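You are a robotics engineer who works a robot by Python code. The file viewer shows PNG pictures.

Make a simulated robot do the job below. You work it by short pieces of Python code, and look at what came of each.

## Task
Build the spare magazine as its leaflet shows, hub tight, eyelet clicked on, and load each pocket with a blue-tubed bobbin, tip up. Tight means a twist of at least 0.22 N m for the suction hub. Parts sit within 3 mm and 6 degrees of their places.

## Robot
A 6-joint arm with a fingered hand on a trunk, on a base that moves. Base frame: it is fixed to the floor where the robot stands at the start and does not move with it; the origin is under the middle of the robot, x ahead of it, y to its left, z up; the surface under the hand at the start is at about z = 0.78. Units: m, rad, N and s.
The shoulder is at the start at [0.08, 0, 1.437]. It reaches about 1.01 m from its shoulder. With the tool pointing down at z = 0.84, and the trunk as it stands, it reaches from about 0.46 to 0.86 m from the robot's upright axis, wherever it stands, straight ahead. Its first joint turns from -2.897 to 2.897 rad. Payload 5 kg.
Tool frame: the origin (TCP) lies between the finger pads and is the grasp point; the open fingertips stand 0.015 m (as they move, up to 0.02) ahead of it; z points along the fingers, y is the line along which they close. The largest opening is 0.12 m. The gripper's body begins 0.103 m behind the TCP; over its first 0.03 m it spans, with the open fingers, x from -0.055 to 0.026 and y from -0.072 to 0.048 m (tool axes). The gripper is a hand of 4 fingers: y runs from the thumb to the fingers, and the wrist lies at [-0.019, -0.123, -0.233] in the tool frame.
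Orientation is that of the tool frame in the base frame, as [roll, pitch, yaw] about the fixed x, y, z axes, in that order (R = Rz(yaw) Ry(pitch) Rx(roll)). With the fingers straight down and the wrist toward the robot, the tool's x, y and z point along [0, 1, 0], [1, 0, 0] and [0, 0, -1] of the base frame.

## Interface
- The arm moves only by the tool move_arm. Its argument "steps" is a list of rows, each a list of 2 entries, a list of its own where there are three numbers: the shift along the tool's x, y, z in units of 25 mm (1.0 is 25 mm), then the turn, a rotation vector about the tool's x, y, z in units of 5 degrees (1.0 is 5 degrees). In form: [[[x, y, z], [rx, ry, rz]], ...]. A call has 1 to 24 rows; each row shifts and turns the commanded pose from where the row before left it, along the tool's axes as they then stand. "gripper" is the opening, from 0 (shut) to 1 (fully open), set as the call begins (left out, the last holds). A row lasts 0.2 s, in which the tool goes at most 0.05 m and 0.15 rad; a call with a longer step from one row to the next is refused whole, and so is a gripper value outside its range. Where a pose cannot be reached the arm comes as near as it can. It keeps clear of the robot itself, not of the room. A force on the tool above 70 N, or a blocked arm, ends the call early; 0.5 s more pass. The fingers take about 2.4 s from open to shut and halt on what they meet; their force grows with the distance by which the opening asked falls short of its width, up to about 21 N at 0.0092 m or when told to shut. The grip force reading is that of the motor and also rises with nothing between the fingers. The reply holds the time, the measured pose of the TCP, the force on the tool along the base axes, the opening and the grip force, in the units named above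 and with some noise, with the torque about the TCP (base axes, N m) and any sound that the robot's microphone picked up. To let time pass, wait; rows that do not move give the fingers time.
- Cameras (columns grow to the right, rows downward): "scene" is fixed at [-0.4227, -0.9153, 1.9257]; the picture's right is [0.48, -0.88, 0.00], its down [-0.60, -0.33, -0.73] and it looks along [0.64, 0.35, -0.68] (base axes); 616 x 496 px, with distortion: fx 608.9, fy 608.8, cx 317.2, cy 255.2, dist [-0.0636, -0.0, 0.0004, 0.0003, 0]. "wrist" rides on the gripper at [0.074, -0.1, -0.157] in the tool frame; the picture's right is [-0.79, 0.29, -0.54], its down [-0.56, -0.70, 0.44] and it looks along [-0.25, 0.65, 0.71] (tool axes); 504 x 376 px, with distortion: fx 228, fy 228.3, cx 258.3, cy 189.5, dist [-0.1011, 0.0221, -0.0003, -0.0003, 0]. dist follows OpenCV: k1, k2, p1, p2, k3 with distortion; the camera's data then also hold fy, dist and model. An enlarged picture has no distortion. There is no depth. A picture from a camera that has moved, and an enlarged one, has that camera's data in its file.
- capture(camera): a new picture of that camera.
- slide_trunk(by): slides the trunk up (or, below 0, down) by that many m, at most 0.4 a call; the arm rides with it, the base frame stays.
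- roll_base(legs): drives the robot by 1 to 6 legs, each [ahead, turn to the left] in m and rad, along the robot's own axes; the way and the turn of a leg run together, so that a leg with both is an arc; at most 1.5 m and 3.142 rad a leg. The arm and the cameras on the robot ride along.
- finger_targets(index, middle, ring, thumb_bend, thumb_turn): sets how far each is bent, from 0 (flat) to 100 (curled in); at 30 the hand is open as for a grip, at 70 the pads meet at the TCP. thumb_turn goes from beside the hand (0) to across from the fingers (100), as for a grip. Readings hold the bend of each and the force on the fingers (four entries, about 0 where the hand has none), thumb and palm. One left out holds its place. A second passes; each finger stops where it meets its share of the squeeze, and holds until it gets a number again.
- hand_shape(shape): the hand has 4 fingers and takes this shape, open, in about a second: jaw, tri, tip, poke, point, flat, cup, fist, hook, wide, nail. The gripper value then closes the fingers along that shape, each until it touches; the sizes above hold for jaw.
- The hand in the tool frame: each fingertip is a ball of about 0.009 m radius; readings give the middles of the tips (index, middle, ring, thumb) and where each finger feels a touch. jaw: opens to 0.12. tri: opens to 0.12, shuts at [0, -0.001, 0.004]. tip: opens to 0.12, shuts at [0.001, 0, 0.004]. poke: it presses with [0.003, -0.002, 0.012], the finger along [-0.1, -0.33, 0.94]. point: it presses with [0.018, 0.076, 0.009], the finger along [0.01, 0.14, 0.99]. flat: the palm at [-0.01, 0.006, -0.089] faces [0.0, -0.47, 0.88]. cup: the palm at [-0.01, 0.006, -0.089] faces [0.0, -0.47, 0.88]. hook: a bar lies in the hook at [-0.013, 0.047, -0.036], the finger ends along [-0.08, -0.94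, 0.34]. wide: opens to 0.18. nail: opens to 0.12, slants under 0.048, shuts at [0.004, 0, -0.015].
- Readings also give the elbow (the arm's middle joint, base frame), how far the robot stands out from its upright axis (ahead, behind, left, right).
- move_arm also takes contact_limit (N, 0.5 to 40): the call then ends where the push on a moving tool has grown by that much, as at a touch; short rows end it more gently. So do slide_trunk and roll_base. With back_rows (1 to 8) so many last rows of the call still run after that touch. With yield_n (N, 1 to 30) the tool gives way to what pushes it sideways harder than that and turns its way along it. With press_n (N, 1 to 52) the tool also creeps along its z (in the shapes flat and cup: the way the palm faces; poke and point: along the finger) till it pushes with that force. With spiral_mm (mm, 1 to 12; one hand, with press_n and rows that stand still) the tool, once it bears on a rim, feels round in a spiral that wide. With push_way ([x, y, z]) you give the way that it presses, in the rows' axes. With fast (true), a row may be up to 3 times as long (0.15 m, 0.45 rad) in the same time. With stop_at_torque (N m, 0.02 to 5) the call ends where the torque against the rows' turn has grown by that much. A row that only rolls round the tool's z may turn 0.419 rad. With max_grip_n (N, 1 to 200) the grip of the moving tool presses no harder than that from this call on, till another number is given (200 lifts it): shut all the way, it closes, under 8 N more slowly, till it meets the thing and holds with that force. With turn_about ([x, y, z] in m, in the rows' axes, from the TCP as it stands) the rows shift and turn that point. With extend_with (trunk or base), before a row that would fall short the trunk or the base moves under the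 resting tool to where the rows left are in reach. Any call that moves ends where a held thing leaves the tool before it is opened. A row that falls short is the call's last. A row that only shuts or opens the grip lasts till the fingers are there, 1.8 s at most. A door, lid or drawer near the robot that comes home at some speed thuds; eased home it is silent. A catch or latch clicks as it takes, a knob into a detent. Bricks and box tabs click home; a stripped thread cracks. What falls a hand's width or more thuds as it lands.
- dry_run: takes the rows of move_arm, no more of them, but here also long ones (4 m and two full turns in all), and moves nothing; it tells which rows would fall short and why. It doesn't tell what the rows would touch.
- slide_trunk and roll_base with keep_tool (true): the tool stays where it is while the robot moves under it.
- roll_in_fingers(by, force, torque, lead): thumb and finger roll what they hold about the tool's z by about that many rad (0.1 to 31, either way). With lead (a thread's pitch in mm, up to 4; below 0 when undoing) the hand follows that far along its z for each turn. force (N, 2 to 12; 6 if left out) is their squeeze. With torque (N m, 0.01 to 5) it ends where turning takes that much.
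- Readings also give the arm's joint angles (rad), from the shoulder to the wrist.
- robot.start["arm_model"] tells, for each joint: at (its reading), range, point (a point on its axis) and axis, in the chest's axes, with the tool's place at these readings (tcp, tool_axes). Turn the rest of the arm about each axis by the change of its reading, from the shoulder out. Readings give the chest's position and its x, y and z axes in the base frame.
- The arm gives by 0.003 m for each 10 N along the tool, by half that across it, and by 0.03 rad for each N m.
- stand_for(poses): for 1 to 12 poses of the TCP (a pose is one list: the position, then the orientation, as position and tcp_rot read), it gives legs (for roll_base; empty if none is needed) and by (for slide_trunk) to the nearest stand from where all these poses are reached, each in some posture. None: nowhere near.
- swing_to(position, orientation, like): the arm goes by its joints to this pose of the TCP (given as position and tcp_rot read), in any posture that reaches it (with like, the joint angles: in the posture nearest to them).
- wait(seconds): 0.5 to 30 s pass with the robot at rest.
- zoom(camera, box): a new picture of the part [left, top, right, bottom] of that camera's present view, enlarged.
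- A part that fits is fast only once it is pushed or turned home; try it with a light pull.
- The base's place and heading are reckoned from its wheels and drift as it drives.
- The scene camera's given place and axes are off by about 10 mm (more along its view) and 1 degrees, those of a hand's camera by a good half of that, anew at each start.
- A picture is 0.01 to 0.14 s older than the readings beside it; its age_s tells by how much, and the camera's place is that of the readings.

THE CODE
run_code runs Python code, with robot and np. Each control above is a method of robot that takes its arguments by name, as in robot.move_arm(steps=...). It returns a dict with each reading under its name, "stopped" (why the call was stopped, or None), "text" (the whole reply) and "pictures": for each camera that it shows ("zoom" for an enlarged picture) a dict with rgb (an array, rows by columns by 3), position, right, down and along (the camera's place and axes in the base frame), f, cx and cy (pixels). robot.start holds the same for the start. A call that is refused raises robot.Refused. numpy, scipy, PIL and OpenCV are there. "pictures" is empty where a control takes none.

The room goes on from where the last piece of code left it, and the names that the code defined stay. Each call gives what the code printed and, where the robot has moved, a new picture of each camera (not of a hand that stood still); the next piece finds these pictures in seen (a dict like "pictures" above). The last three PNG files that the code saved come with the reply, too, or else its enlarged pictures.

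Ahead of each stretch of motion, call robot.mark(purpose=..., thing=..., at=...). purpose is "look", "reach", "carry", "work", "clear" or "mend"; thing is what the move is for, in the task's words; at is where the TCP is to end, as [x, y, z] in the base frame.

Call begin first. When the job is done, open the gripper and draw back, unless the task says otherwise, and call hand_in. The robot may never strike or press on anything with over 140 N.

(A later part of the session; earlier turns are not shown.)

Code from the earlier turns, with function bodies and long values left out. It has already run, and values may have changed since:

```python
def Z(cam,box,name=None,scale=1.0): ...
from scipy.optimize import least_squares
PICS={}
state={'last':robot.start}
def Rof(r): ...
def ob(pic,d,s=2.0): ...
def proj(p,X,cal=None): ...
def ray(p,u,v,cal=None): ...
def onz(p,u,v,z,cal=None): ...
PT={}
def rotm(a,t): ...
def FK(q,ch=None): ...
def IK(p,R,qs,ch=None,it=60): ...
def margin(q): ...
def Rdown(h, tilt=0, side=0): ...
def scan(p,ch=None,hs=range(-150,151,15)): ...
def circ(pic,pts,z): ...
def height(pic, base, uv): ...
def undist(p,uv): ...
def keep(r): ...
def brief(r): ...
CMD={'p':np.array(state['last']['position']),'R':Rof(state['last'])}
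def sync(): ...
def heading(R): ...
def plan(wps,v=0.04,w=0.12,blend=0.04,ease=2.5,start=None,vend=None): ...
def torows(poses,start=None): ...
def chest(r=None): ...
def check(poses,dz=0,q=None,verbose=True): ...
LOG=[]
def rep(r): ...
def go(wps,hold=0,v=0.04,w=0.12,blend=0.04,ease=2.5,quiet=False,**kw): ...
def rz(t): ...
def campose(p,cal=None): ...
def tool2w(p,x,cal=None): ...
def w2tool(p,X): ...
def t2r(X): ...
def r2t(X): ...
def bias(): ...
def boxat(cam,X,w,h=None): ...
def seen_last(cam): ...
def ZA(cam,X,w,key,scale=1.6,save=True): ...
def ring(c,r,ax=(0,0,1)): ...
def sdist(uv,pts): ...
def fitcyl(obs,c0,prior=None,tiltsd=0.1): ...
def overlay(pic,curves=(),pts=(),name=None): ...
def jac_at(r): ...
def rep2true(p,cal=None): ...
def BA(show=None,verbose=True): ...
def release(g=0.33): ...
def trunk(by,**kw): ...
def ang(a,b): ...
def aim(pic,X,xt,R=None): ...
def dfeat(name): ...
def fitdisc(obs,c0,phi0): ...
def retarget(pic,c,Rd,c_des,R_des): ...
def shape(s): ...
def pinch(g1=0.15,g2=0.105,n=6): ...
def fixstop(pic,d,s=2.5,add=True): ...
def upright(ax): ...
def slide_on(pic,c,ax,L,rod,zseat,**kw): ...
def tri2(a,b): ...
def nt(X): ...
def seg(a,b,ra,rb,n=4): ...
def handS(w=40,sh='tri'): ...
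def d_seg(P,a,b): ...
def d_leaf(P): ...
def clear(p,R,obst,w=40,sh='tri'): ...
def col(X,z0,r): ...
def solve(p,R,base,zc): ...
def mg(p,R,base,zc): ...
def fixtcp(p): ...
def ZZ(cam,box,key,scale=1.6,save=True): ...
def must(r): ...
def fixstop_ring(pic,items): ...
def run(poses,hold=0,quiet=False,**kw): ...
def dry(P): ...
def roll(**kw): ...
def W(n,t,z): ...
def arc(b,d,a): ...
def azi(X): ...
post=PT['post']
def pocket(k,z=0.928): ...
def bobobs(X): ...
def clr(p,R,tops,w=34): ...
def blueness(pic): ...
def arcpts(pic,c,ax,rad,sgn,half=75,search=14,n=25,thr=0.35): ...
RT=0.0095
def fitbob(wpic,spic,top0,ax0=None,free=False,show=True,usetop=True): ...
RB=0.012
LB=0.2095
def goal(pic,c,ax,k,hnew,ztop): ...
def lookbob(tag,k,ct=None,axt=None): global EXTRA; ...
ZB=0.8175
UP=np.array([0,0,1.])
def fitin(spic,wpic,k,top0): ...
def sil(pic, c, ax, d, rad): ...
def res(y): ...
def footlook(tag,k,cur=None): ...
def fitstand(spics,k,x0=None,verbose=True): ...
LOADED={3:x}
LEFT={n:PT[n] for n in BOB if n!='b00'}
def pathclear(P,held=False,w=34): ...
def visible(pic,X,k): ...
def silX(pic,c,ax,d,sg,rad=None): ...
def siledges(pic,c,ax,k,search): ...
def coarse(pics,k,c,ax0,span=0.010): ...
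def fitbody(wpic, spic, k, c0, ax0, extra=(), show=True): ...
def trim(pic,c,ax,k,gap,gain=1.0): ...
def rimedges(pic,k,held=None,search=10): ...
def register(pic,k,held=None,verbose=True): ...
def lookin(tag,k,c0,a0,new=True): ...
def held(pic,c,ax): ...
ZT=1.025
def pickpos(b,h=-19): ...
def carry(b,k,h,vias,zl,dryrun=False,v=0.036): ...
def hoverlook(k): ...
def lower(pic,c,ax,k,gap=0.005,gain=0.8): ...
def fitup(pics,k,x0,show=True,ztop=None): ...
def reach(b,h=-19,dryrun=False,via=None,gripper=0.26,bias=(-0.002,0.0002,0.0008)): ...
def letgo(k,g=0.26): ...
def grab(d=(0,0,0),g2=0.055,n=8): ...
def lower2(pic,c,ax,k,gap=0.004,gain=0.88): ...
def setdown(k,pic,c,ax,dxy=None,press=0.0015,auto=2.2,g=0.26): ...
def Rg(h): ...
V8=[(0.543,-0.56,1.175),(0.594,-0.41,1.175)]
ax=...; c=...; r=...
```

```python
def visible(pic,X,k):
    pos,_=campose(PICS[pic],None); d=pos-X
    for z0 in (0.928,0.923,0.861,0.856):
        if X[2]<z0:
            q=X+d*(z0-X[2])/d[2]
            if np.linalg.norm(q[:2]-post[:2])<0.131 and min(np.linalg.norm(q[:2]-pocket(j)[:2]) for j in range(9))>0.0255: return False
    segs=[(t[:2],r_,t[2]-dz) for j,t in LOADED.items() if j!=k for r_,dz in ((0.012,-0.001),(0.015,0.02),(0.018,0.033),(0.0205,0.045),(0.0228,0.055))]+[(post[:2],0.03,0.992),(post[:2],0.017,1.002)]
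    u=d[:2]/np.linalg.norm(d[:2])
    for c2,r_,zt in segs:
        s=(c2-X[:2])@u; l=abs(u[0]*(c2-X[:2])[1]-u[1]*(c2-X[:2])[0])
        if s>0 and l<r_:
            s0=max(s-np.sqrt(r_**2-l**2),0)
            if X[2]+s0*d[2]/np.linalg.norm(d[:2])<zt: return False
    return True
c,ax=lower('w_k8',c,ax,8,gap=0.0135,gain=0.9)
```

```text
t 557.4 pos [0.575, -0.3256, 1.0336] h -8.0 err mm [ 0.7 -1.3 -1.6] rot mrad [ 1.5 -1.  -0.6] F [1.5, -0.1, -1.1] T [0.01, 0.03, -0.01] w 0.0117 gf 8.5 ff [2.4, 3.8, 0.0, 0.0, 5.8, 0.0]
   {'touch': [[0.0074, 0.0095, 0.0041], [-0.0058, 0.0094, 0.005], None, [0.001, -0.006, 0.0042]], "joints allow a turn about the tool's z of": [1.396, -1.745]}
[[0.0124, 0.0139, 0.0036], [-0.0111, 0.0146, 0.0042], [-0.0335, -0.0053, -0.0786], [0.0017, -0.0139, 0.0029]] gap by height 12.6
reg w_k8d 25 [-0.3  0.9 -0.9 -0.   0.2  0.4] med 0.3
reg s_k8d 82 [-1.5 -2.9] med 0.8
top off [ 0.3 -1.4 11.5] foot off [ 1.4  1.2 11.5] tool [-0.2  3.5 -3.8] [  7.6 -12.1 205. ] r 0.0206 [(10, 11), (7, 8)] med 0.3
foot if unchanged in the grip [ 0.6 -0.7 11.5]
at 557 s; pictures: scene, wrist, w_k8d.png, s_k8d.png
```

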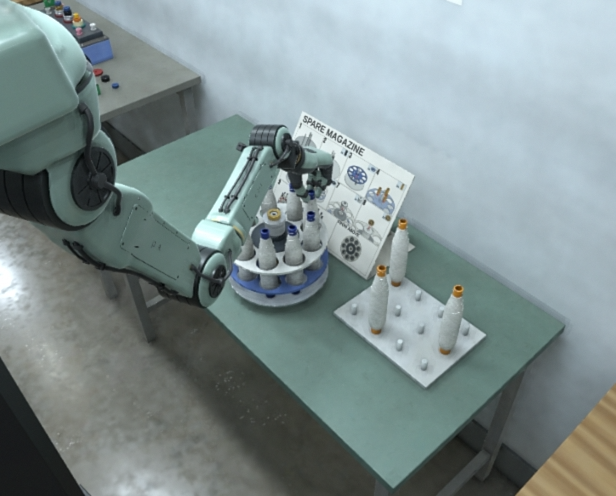

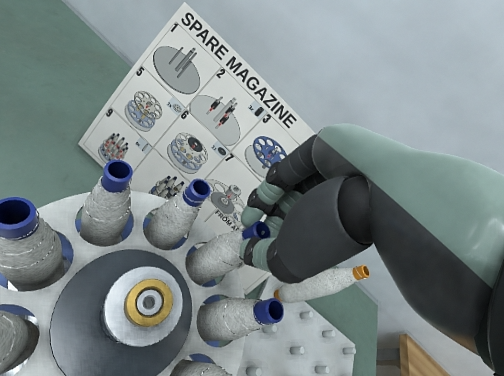

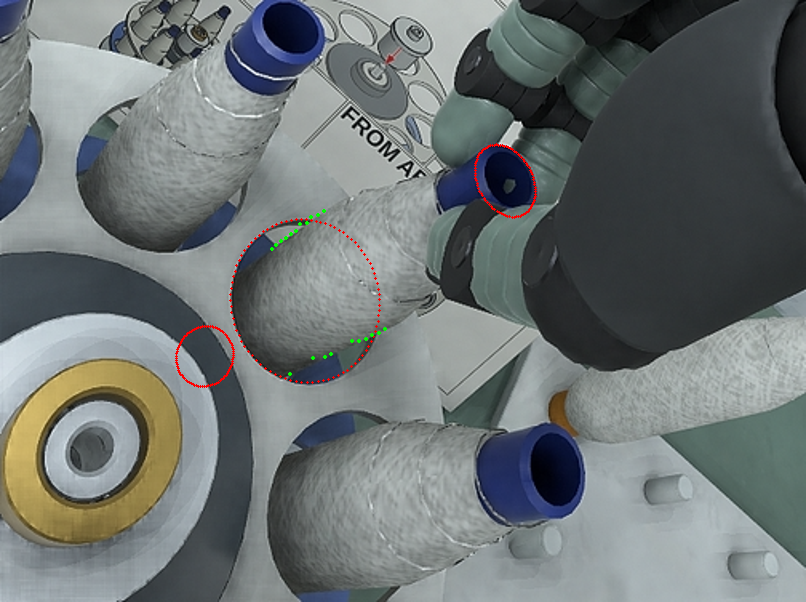

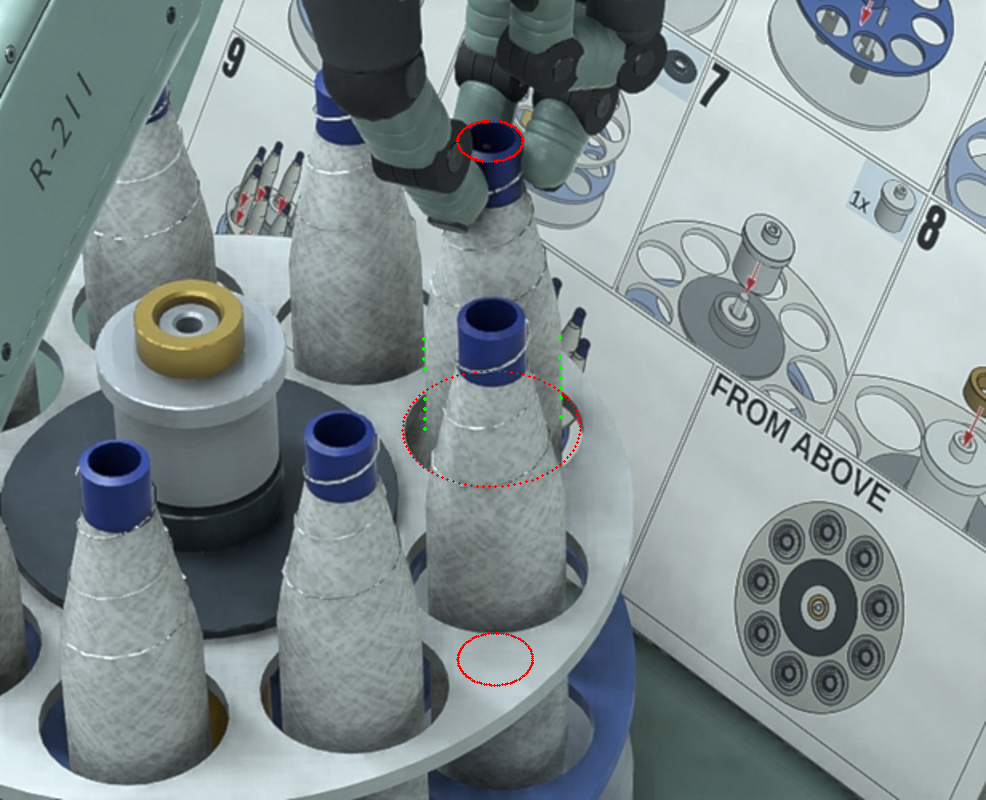

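```python
c,ax=setdown(8,'w_k8d',c,ax,dxy=(-0.0011,-0.0007))
```

```text
t 559.5 pos [0.575, -0.3258, 1.0195] h -8.0 err mm [ 1.8 -0.8 -1. ] rot mrad [ 1.5 -1.  -0.6] F [0.6, 0.5, 1.5] T [-0.01, 0.0, 0.03] w 0.0117 gf 8.1 ff [2.5, 4.1, 0.0, 0.1, 6.0, 0.1]
   {'mean force': [0.15, 0.19, 0.61], 'touch': [[0.0061, 0.0084, 0.0035], [-0.0063, 0.009, 0.0048], None, [0.0011, -0.0061, 0.0037]], "joints allow a turn about the tool's z of": [1.396, -1.745]}
[[0.0124, 0.0139, 0.0036], [-0.0111, 0.0146, 0.0042], [-0.0335, -0.0053, -0.0786], [0.0017, -0.0139, 0.0029]]
reg w_k8d 34 [-0.4 -0.2 -1.  -0.4  0.3  0.7] med 0.3
reg s_k8d 80 [-1.7 -2.9] med 0.8
top off [-0.1 -1.5 -2.3] foot off [ 0.2 -0.9 -2.2] tool [-0.   3.7 -4. ] [  5.9 -13.  204.7] r 0.0206 [(4, 9), (5, 4)] med 0.3
t 561.2 pos [0.5745, -0.3258, 1.0196] h -8.0 err mm [ 1.3 -0.8 -0.9] rot mrad [ 1.5 -1.  -0.6] F [0.5, 0.0, 0.7] T [0.01, 0.0, 0.0] w 0.0322 gf 0.1 ff [0.0, 0.1, 0.1, 0.0, 0.0, 0.0]
   {'mean force': [-0.21, 0.15, 0.42], "joints allow a turn about the tool's z of": [1.396, -1.745]}
k 8 upright: off [ 0.5 -0.7] |0.9| top z 1.0244 [(3, 7), (5, 5)] [25, 25] med 0.4
at 561 s; pictures: scene, wrist, s_k8d.png, w_k8e.png, s_k8e.png
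```

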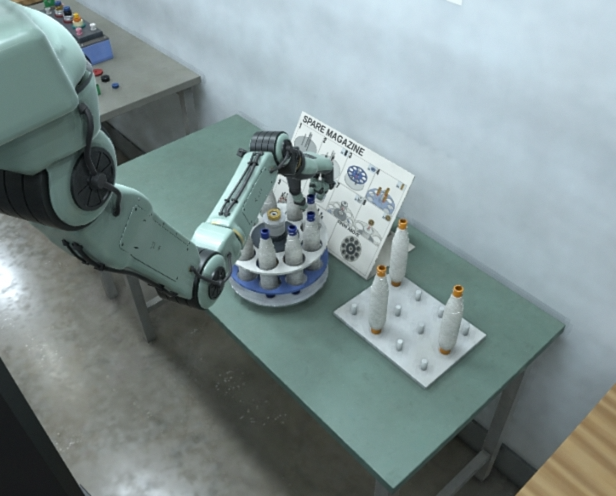

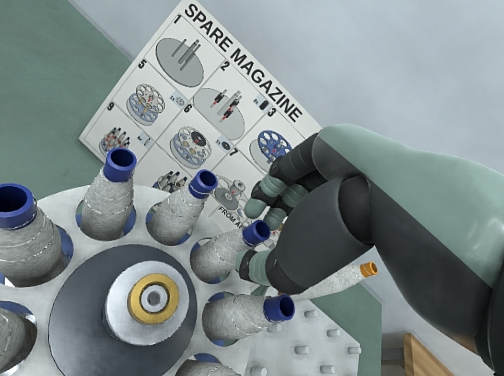

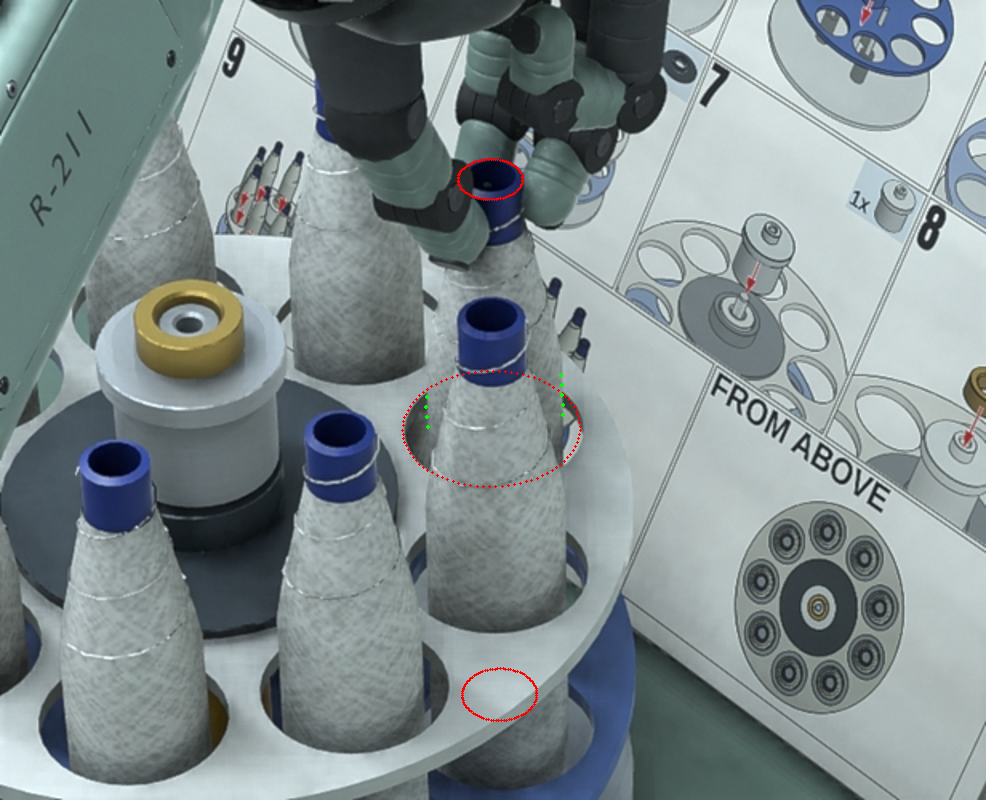

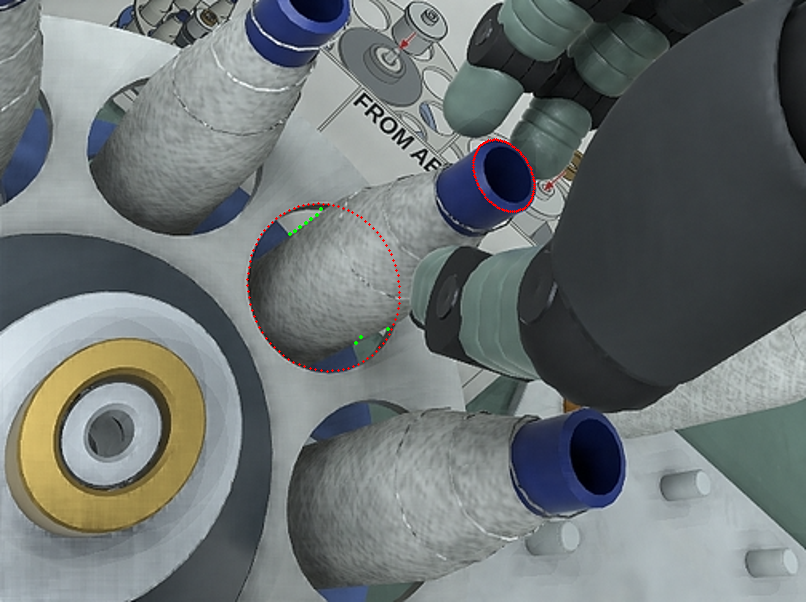

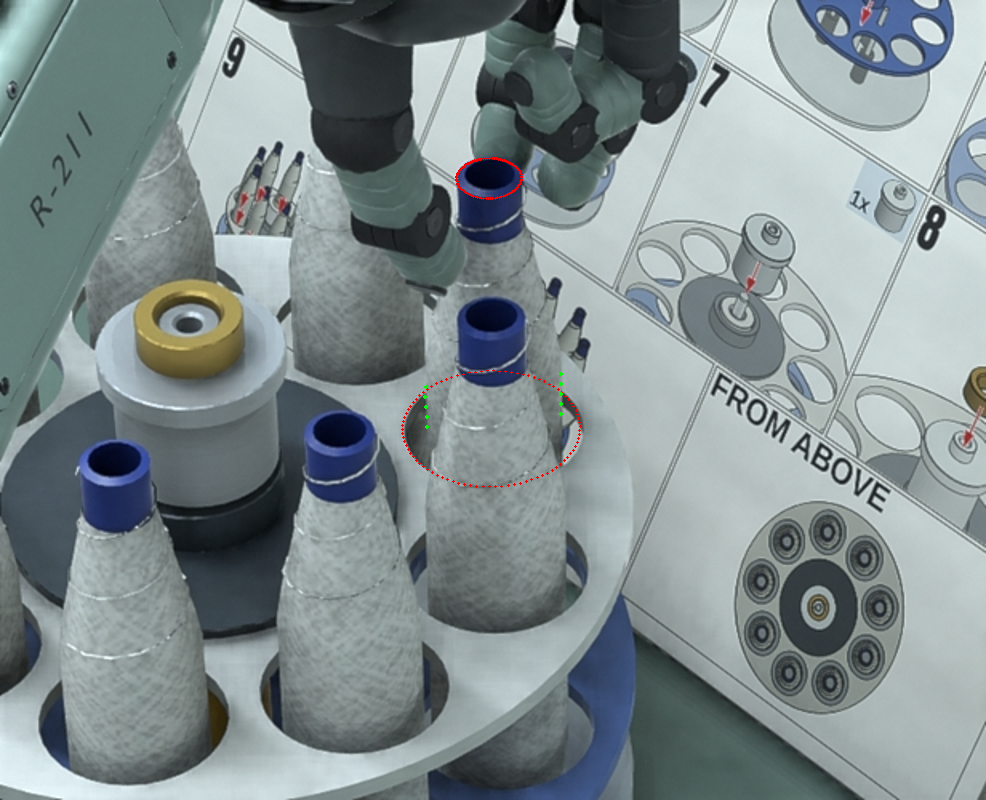

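```python
end=np.array([0.45,-0.26,1.19]); p=CMD['p'].copy()
robot.mark(purpose='clear',thing='spare magazine',at=end.tolist())
P=plan([(np.r_[p[:2],1.13],None),(end,Rdown(-3))],v=0.03,blend=0.04,ease=2.5)
check(P); n=next(i for i,(q,_) in enumerate(P) if q[2]>1.07)+1; print(n,len(P),pathclear(P[1:n],w=31))
r=run(P[:n])
if not r['stopped']: r=run(P[n:],hold=3,gripper=1.0)
ZZ('wrist',[70,150,300,350],'w_fin',save=False); ZA('scene',np.r_[post[:2],0.93],150,'s_fin',save=False)
register('w_fin',-1); register('s_fin',-1)
FIN={k:fitup(['w_fin','s_fin'],k,LOADED[k],show=False) for k in range(9)}
for pic in ('w_fin','s_fin'): overlay(pic,[ring(pocket(k,ZT),RT,UP) for k in range(9)],name=pic)
ZA('scene',np.array([0.51,-0.63,0.90]),170,'sc_tray',save=False); overlay('sc_tray',[ring(PT[b],RT,UP) for b in ('b01','b13','b20')],name='sc_tray')
```

```text
rows 12 margin 0.22 err 0.0000 dq 0.08 elbow low [ 0.0803 -0.3454  1.1964] q end [-0.4734  0.3908  0.      2.0174 -0.2061 -1.7859  0.23  ]
4 12 ('8', 9)
t 562.5 pos [0.5745, -0.3265, 1.0954] h -8.0 err mm [ 1.5 -1.6 -1.1] rot mrad [ 3.2 -3.3  0.4] F [-0.1, -0.3, 0.4] T [-0.01, 0.03, -0.01] w 0.0322 gf 0.1 ff [0.0, 0.0, 0.0, 0.0, 0.0, 0.1]
   {"joints allow a turn about the tool's z of": [1.745, -1.92]}
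t 564.9 pos [0.4528, -0.2611, 1.1899] h -3.2 err mm [ 2.8 -1.1 -0.1] rot mrad [ 0.8 -4.6 -3.4] F [-0.5, 0.0, 0.7] T [-0.01, 0.01, 0.01] w 0.1185 gf 0.2 ff [0.1, 0.0, 0.1, 0.1, 0.0, 0.0]
   {'mean force': [-0.09, -0.07, 0.07], "joints allow a turn about the tool's z of": [0.698, -1.396]}
reg w_fin 95 [-1.   0.1 -1.7  0.1  1.4  4.6] med 0.2
reg s_fin 109 [-1.8 -2.9] med 0.7
k 0 upright: off [-0.3 -0.1] |0.3| top z 1.0238 [(9, 9), (2, 9)] [25, 25] med 0.4
k 1 upright: off [-0.6  1.4] |1.5| top z 1.0242 [(11, 4), (2, 4)] [25, 25] med 0.4
k 2 upright: off [-1.7  0.6] |1.8| top z 1.0249 [(15, 11), (9, 0)] [25, 25] med 0.4
code132:19: RuntimeWarning: invalid value encountered in sqrt
  return X+rad*(ca*v+sg*np.sqrt(1-ca*ca)*n)
k 3 upright: off [ 1.1 -0.5] |1.2| top z 1.0248 [(20, 25), (0, 6)] [25, 25] med 0.4
k 4 upright: off [ 0.6 -2. ] |2.0| top z 1.0251 [(13, 23), (6, 16)] [25, 25] med 0.8
k 5 upright: off [ 0.8 -0.3] |0.9| top z 1.0246 [(11, 15), (15, 16)] [25, 25] med 0.6
k 6 upright: off [4.3 3.8] |5.7| top z 1.0192 [(0, 5), (14, 13)] [0, 25] med 0.3
k 7 upright: off [-0.5 -0.8] |1.0| top z 1.0242 [(4, 10), (12, 10)] [25, 25] med 0.3
k 8 upright: off [ 0.4 -0.8] |0.9| top z 1.0241 [(6, 9), (4, 5)] [25, 25] med 0.2
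at 565 s; pictures: scene, wrist, w_fin.png, s_fin.png, sc_tray.png
```

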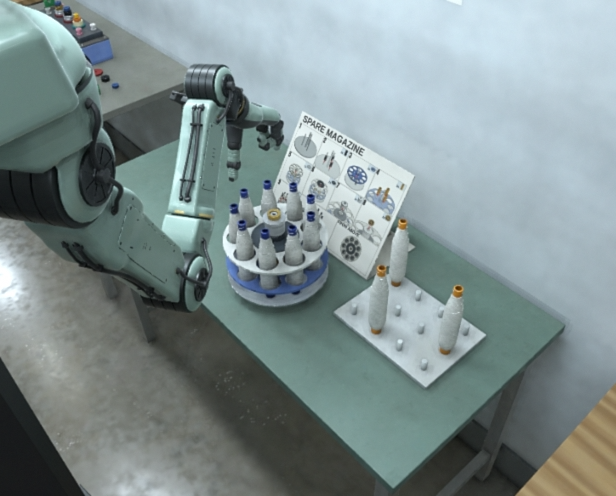

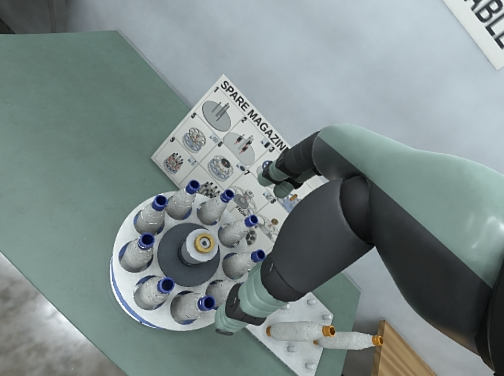

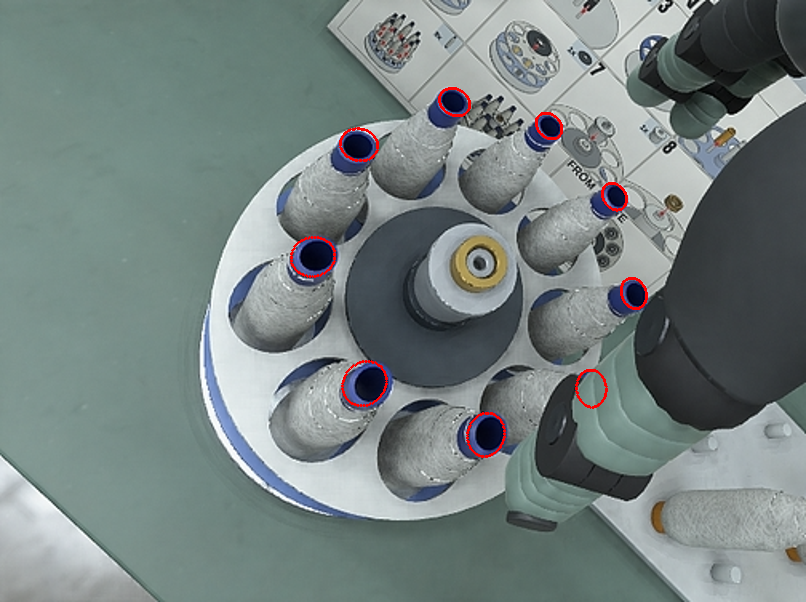

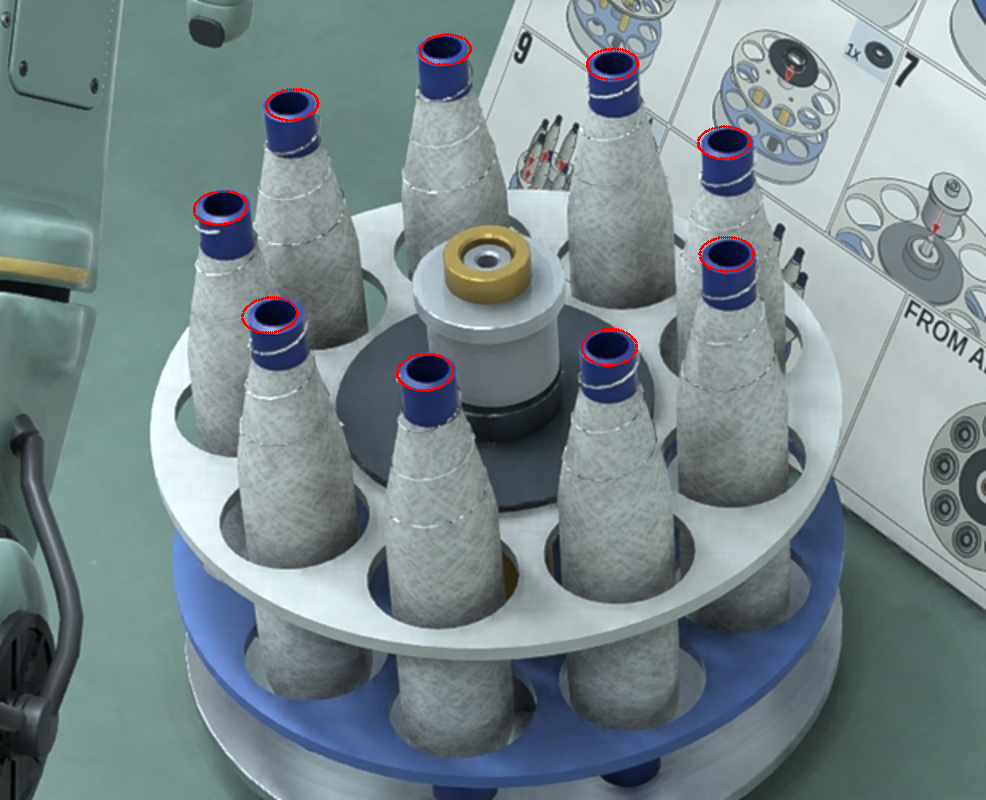

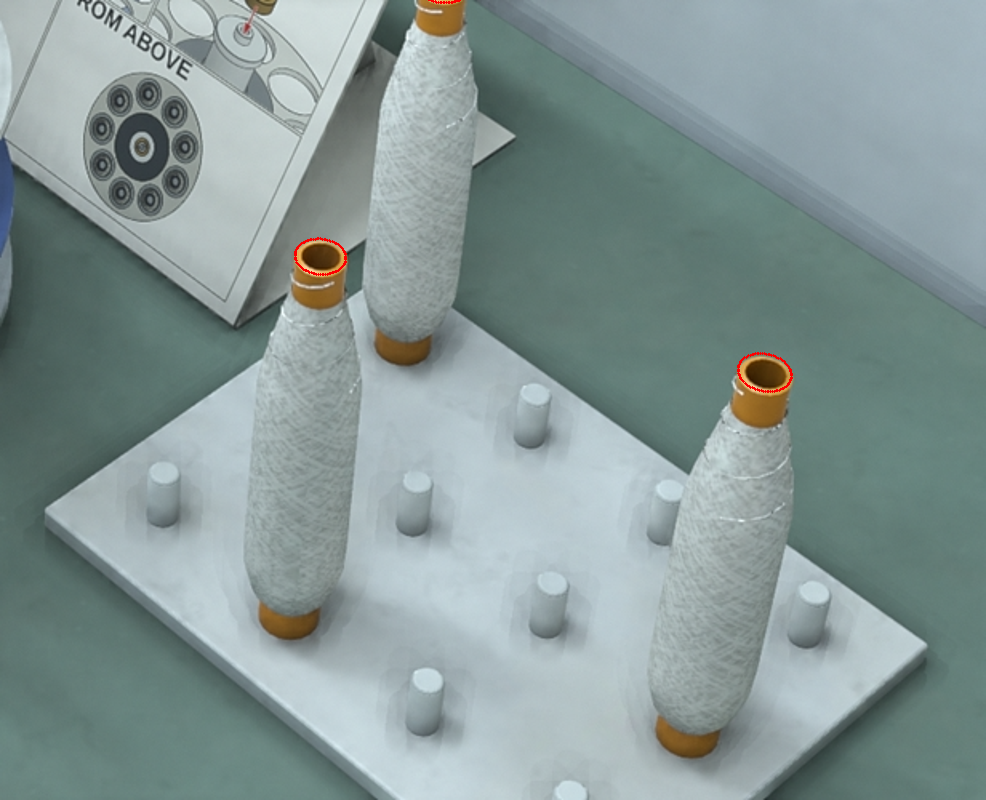

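```python
x=pocket(6,1.0245)
for search in (10,6):
    qt=arcpts('s_fin',x,UP,RT,1,half=95,search=search)
    qf=arcpts('s_fin',np.r_[x[:2],ZB-0.001],UP,RB,-1,half=50,search=search)
    s=least_squares(lambda y:sdist(proj('s_fin',ring(np.r_[y,1.0245],RT,UP)),qt)/2,x[:2],x_scale=0.001,loss='soft_l1'); x[:2]=s.x
print('k6 top, scene only',np.round((x-pocket(6))[:2]*1e3,1),len(qt))
for k in (5,6):
    xk=x if k==6 else FIN[5]
    qf=arcpts('s_fin',np.r_[xk[:2],0.815],UP,RB,-1,half=50,search=10)
    if len(qf)>3:
        s=least_squares(lambda y:sdist(proj('s_fin',ring(np.r_[xk[:2],y],RB,UP)),qf)/2,[0.815],x_scale=0.001,loss='soft_l1'); print('k',k,'foot z',s.x,len(qf))
# the earlier, unhidden wrist view of it together with the present scene view
fitup(['w_k7e','s_fin'],6,LOADED[6],show=False)
ZA('scene',np.r_[post[:2],0.90],185,'s_end')
print(state['last']['gripper_width'],state['last']['finger forces'],[ (l['time_s'],l[k]) for l in LOG for k in l if 'sound' in k or 'heard' in k])
```

```text
k6 top, scene only [-0.8  0.6] 25
k 6 foot z [0.8158] 25
k 6 upright: off [-0.4  0.5] |0.7| top z 1.0250 [(19, 16), (14, 13)] [25, 25] med 0.7
0.1185 [0.1, 0.0, 0.1, 0.1, 0.0, 0.0] [(365.9, 'snap')]
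at 565 s; pictures: s_end.png
```

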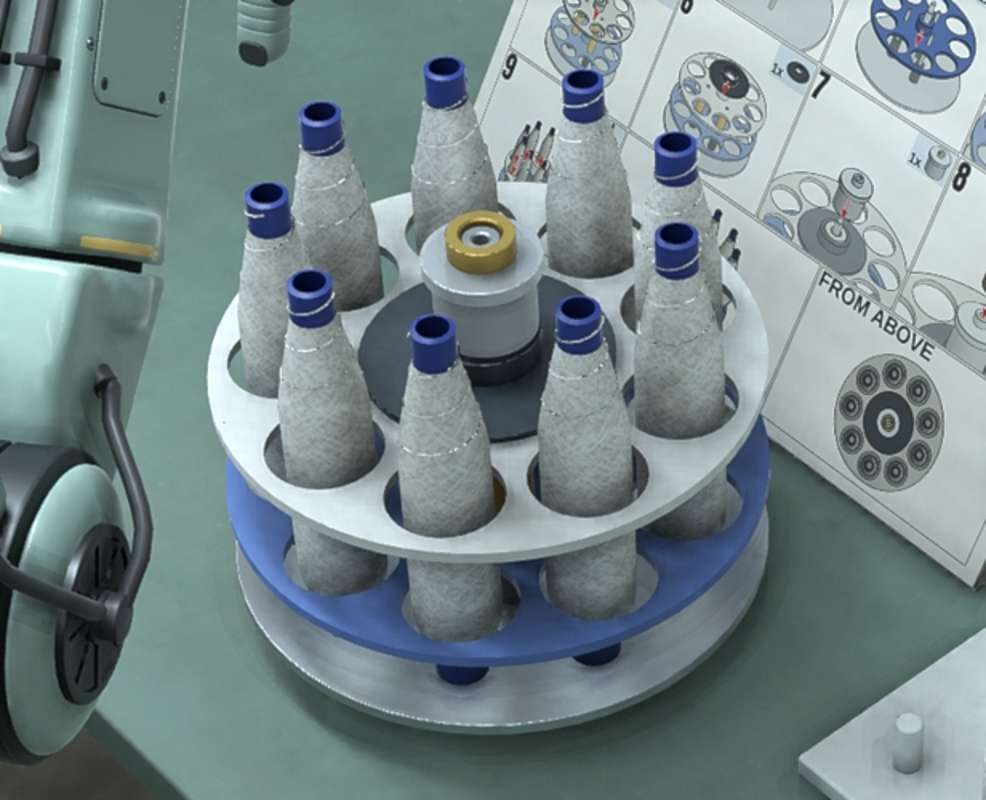

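Request:
hand_in()

```text
Handed in.
```

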